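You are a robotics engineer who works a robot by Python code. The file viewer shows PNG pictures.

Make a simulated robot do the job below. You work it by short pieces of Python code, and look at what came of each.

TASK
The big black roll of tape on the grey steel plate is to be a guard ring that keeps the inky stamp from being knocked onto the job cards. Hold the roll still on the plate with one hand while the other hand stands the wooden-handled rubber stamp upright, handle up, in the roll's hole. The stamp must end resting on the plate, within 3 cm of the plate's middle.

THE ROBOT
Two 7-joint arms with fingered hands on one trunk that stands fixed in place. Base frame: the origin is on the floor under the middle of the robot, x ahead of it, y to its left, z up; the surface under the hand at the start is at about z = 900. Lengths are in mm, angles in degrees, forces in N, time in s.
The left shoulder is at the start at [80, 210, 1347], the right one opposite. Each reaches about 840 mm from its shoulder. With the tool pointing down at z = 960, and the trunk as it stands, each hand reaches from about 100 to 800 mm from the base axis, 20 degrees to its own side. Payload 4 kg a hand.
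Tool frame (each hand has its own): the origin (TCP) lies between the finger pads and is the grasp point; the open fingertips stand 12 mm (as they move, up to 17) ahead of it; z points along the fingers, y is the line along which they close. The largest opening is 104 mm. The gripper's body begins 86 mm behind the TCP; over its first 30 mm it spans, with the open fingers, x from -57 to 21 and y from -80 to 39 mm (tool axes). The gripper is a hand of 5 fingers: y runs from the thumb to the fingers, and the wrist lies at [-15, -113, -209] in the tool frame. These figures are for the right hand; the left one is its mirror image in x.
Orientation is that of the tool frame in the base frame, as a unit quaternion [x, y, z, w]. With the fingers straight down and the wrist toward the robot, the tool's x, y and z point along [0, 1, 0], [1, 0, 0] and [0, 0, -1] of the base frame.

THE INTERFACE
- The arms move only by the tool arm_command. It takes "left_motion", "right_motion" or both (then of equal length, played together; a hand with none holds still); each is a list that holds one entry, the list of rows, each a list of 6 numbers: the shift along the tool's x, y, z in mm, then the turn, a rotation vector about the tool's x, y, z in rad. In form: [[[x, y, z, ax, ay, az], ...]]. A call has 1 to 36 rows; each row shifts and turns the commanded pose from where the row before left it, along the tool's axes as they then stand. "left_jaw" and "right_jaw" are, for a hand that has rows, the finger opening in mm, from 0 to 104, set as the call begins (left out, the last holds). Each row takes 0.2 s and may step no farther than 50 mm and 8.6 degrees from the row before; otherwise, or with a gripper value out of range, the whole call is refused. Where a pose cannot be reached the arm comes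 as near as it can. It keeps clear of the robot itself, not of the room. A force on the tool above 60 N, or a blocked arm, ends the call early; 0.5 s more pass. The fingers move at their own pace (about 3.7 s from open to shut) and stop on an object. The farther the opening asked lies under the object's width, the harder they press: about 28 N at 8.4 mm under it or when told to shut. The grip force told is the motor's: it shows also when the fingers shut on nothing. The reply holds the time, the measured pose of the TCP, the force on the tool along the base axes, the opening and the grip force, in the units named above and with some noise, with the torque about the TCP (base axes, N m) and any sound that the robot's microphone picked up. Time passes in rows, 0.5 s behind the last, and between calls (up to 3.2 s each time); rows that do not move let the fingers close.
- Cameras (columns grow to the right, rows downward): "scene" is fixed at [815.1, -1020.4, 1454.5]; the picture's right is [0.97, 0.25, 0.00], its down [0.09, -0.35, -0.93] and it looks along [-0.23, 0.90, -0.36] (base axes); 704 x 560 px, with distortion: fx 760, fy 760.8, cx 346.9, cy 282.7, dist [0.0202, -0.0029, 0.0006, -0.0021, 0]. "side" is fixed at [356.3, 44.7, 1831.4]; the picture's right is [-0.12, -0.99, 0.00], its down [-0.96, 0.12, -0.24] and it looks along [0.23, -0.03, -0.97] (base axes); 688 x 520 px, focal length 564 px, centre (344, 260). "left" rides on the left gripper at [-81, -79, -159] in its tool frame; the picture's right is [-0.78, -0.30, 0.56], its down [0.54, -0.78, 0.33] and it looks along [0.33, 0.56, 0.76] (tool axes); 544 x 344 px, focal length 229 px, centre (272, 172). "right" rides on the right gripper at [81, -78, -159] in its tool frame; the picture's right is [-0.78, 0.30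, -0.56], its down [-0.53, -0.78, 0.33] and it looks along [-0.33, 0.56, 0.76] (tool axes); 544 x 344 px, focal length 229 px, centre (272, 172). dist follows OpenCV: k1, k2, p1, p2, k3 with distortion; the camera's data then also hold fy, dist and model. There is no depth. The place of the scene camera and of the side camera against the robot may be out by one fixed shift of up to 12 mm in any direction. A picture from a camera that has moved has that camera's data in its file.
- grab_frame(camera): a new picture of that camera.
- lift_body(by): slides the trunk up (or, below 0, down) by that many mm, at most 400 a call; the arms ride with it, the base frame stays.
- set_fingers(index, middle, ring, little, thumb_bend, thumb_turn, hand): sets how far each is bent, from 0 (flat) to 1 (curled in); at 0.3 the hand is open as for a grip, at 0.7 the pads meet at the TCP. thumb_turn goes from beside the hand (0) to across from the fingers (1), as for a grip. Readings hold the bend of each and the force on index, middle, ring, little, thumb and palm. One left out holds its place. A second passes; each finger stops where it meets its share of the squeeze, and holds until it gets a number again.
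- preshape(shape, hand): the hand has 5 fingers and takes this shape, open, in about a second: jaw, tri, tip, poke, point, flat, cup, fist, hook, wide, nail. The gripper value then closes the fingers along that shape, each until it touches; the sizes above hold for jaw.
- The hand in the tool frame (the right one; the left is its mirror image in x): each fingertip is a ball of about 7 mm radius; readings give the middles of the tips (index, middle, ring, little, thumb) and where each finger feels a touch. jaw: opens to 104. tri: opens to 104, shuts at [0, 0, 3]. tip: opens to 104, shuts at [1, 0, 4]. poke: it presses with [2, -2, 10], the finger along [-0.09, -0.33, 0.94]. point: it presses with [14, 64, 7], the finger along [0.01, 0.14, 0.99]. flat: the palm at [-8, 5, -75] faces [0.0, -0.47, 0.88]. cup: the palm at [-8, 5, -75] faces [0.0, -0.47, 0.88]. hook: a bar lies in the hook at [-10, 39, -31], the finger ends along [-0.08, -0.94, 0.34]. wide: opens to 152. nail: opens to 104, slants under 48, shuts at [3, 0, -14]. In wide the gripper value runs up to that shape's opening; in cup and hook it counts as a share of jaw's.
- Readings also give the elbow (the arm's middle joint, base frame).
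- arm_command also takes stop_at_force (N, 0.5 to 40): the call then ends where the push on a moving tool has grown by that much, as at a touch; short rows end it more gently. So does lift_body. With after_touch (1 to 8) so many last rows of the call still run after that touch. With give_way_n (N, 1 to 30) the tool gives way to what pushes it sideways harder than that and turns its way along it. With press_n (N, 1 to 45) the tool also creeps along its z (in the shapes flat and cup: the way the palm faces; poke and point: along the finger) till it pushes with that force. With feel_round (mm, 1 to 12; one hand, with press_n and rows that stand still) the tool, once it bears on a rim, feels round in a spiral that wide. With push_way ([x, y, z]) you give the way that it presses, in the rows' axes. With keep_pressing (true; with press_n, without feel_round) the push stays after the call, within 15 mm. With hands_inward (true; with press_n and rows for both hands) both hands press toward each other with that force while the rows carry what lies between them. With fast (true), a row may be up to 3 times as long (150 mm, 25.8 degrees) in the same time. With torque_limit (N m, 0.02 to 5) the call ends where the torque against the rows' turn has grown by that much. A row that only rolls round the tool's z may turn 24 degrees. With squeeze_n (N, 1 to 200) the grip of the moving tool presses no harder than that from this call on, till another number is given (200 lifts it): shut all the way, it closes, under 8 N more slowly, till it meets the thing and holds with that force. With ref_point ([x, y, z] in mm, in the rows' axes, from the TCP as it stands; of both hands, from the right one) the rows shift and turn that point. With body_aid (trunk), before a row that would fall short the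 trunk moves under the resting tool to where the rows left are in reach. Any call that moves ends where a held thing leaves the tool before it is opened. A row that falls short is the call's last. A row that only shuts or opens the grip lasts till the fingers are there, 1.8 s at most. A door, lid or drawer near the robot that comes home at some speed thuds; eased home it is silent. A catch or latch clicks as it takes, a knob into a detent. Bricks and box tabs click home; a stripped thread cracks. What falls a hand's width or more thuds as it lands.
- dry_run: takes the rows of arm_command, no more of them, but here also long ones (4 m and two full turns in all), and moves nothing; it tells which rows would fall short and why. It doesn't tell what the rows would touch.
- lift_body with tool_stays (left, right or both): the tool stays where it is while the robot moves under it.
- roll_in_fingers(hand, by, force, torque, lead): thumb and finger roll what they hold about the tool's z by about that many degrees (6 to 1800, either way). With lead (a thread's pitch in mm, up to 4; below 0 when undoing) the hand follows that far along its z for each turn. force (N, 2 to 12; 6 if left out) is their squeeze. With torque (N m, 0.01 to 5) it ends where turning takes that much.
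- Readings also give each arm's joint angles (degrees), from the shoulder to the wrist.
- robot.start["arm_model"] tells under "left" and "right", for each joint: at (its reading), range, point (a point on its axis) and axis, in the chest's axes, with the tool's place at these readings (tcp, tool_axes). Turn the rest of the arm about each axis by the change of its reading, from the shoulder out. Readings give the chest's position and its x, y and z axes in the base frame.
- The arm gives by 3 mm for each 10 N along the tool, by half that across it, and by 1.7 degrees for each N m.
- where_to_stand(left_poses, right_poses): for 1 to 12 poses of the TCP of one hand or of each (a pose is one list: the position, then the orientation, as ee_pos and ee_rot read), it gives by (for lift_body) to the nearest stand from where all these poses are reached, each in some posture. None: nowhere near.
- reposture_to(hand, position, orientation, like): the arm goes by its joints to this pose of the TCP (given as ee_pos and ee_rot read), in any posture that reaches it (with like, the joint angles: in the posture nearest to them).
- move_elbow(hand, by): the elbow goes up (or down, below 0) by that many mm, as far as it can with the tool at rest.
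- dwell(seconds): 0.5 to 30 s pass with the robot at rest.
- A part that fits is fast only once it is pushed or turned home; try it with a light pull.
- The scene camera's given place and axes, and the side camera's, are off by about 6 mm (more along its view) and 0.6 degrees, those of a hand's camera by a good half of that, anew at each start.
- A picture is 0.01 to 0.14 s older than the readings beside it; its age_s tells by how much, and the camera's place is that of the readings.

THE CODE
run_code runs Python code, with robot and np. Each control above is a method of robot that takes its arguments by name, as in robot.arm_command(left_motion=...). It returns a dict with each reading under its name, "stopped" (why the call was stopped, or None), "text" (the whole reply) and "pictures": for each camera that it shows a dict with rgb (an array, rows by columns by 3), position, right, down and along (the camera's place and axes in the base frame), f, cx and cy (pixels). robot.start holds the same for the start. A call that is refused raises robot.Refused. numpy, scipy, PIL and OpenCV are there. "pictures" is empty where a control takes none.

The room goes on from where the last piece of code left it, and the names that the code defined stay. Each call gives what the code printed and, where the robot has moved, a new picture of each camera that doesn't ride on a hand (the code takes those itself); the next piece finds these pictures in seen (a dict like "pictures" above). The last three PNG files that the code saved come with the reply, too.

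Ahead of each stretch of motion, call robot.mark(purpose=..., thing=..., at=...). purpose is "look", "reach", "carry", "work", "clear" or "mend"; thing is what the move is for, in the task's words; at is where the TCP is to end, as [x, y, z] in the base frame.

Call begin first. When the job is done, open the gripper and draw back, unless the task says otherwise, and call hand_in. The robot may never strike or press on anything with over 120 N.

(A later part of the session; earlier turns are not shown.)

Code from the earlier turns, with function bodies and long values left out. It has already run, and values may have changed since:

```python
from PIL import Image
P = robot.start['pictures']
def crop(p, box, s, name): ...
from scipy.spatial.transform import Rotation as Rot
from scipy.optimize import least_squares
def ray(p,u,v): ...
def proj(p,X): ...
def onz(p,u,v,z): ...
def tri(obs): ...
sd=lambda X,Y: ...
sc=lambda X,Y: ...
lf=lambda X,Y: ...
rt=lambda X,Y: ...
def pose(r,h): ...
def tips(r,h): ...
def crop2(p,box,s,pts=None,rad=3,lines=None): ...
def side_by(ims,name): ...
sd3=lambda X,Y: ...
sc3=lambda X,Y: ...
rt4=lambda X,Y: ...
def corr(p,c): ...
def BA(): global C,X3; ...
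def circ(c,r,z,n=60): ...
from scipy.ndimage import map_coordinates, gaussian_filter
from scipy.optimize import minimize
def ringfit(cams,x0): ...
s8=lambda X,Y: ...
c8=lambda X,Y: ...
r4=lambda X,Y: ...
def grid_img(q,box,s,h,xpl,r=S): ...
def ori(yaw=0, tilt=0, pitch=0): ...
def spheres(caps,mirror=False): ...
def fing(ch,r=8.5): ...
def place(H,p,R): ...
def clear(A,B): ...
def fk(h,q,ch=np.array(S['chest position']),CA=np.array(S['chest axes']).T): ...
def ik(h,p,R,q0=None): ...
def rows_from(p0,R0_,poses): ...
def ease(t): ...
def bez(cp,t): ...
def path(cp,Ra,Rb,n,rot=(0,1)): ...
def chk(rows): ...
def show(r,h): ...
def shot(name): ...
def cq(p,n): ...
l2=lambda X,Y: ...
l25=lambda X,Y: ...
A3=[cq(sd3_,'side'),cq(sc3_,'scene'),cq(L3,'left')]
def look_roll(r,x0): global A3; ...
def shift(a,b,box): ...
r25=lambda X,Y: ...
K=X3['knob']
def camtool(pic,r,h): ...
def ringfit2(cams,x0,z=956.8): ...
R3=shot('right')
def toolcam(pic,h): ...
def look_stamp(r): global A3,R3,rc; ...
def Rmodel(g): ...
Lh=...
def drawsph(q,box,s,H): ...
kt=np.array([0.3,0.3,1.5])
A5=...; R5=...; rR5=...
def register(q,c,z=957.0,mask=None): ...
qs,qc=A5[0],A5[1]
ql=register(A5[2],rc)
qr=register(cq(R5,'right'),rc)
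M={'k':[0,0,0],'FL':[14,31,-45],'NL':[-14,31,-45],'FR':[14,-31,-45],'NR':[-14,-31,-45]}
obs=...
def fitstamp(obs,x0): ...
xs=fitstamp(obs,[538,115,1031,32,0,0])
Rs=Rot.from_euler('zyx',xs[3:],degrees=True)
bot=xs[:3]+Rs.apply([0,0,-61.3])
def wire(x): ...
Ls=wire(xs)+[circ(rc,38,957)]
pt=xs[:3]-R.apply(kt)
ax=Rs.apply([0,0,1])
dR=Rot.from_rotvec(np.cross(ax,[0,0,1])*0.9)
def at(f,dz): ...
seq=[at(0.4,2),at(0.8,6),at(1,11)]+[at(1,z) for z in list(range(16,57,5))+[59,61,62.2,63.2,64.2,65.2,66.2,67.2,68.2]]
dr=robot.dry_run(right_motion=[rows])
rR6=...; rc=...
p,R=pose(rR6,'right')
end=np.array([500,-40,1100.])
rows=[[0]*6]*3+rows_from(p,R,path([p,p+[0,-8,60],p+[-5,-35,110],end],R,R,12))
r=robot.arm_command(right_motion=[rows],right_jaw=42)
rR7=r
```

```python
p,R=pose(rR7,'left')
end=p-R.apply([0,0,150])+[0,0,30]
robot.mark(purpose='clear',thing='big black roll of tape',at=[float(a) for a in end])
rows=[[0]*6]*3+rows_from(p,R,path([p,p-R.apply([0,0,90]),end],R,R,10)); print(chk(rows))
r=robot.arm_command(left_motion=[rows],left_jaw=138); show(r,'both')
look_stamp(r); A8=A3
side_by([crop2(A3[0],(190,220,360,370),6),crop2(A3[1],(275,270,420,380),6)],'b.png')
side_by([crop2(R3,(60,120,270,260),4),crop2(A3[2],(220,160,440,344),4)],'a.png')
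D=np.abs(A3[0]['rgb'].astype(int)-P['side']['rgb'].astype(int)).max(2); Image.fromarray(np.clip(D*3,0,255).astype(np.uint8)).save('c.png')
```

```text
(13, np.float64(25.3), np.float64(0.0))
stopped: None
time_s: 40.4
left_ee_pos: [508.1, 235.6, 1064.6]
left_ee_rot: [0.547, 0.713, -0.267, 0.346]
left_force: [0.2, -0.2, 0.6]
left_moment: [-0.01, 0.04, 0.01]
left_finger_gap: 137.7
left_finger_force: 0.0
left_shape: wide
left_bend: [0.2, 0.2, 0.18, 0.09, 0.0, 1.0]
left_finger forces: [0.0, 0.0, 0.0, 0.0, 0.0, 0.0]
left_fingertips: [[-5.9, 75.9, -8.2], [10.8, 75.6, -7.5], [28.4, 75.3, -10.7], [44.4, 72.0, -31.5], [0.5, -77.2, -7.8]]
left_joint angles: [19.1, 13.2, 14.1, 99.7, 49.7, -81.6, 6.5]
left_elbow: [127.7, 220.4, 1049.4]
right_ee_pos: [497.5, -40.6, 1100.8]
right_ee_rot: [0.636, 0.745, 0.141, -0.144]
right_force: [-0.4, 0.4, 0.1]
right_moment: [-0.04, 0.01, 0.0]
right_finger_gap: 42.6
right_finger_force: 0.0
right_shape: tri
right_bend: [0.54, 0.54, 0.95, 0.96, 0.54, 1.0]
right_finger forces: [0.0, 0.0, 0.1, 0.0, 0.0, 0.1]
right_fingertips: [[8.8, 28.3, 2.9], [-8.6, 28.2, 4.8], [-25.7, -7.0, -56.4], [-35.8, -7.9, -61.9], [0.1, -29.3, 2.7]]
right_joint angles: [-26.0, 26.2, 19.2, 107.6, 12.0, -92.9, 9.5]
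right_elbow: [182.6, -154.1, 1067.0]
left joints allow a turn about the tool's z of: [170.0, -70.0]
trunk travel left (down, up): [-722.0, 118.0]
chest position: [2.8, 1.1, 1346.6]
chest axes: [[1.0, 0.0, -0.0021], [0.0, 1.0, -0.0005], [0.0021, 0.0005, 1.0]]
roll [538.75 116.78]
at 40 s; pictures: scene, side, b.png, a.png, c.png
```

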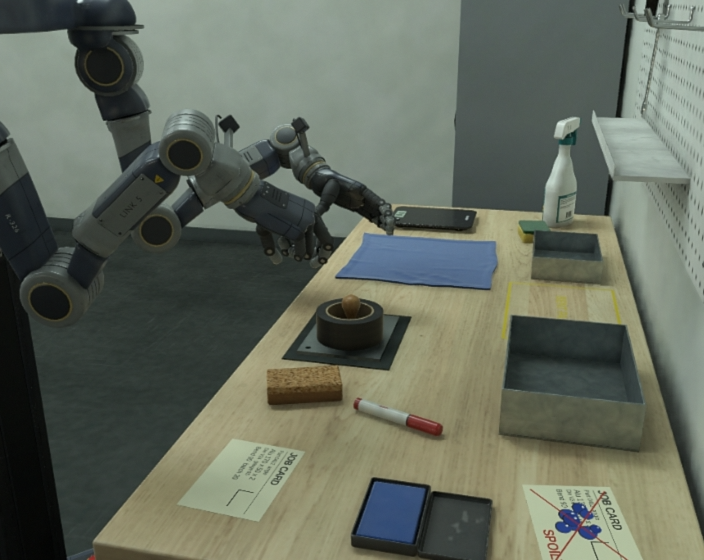

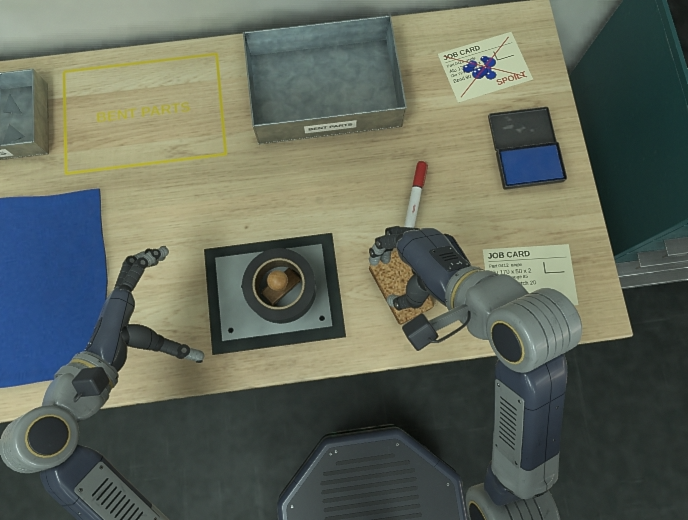

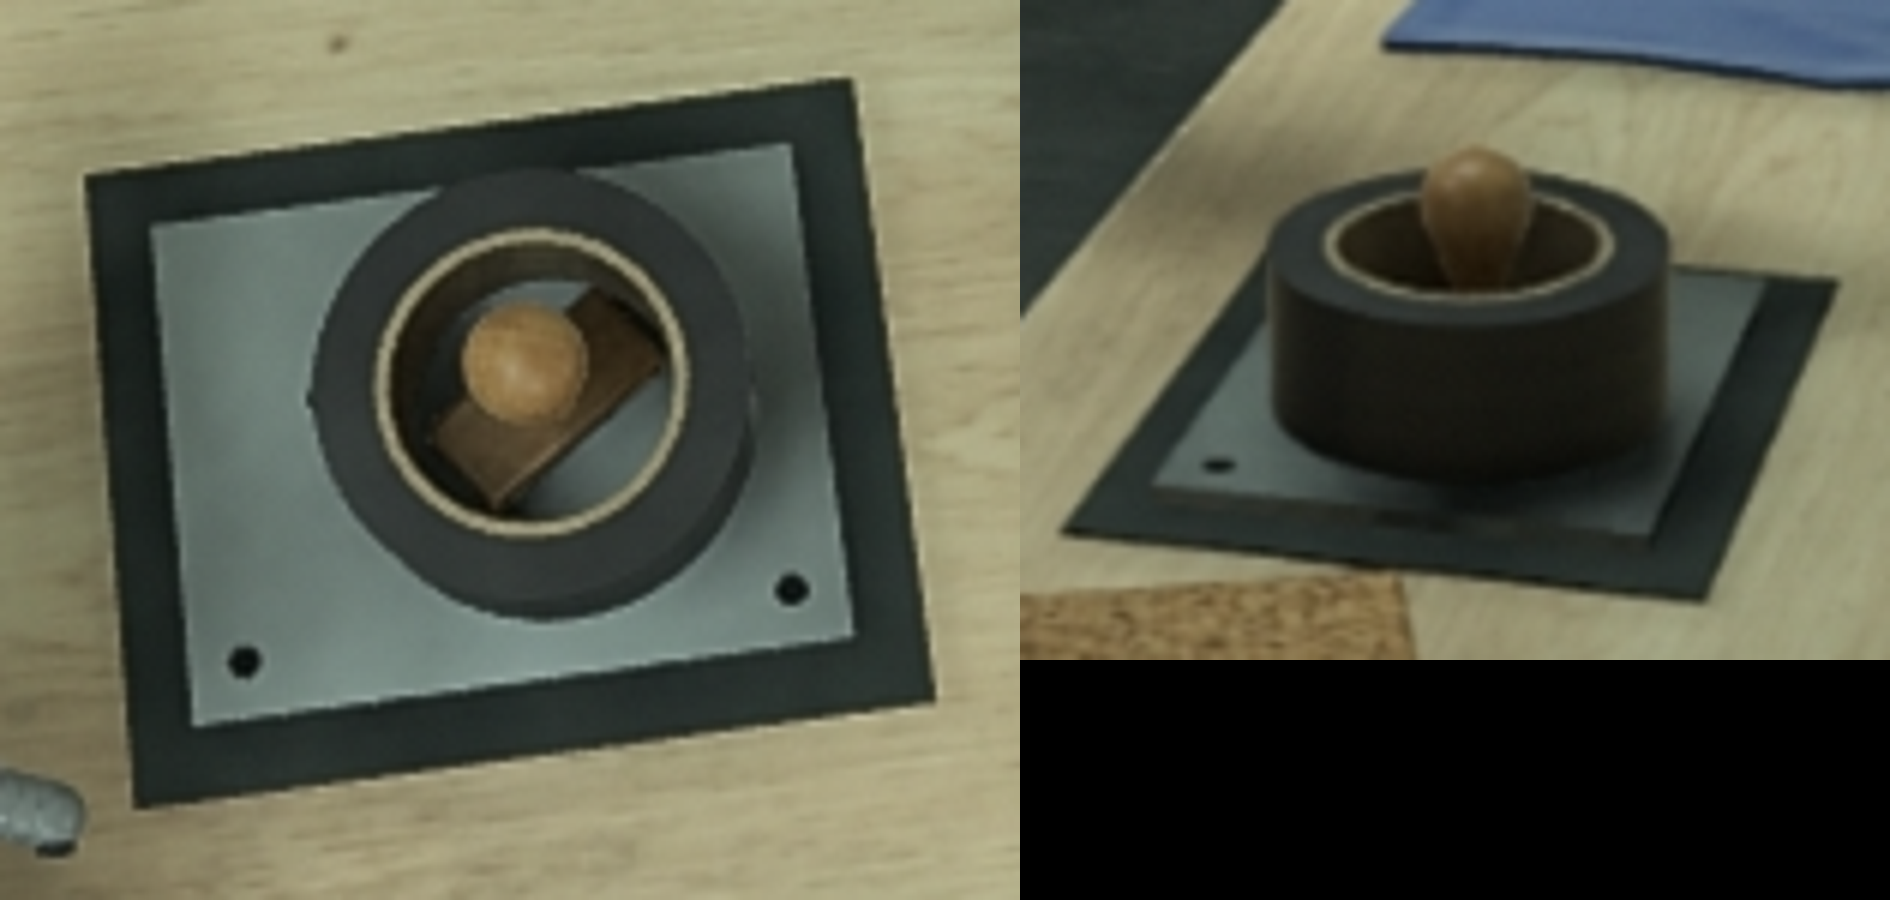

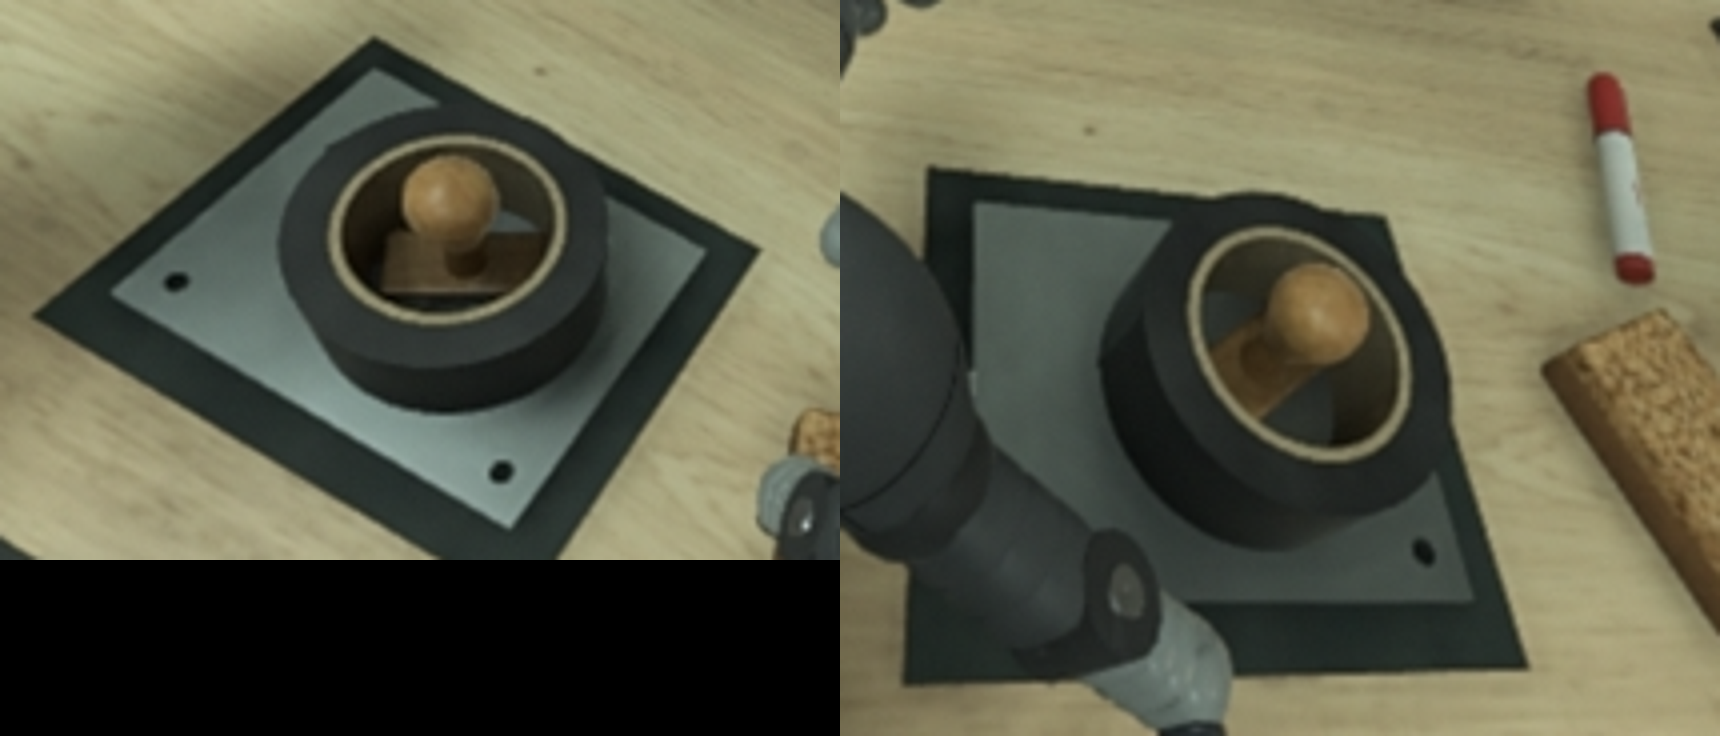

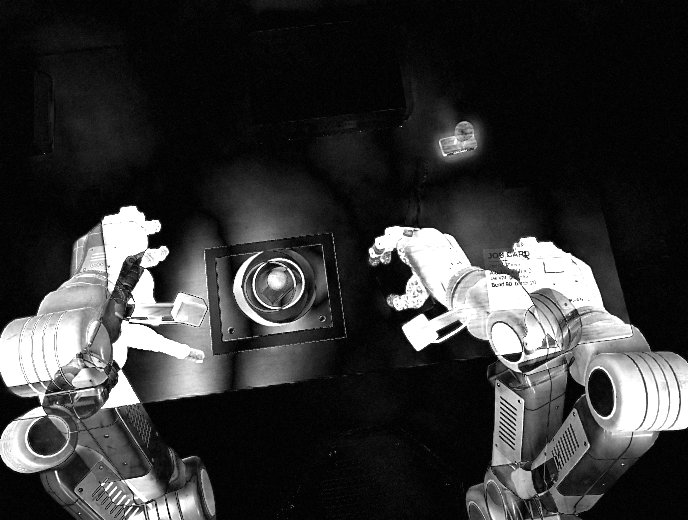

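```python
s6=lambda X,Y:(A8[0],190+X/6,220+Y/6)
kn,res=tri([s6(524,364),(A8[1],275+456/6,270+199/6),(cq(R3,'right'),60+450/4,120+202/4),(A8[2],220+478/4,160+313/4)])
pm=np.mean([onz(*s6(*c),909.2) for c in ((151,224),(791,142),(854,635),(192,726))],0)
bs=np.mean([onz(*s6(*c),925.5) for c in ((425,428),(594,288),(664,361),(494,505))],0)
print('knob',kn,res,'base',bs,'plate',pm)
print('off middle',np.linalg.norm(bs[:2]-pm[:2]),'knob height',kn[2]-909.2,'(on the bench:',K[2]-900.7,') lean',np.degrees(np.arctan(np.linalg.norm(kn[:2]-bs[:2])/45)))
```

```text
knob [540.5 116.7 970.3] [0.4, 0.5, 1.5, 0.7] base [540.92 116.6  925.5 ] plate [536.82 131.93 909.2 ]
off middle 15.871873860331823 knob height 61.09999999999991 (on the bench: 61.306752206543365 ) lean 0.5466244307081263
at 40 s; pictures: none, as the robot has not moved
```

Request:
hand_in()

```text
Handed in.
```

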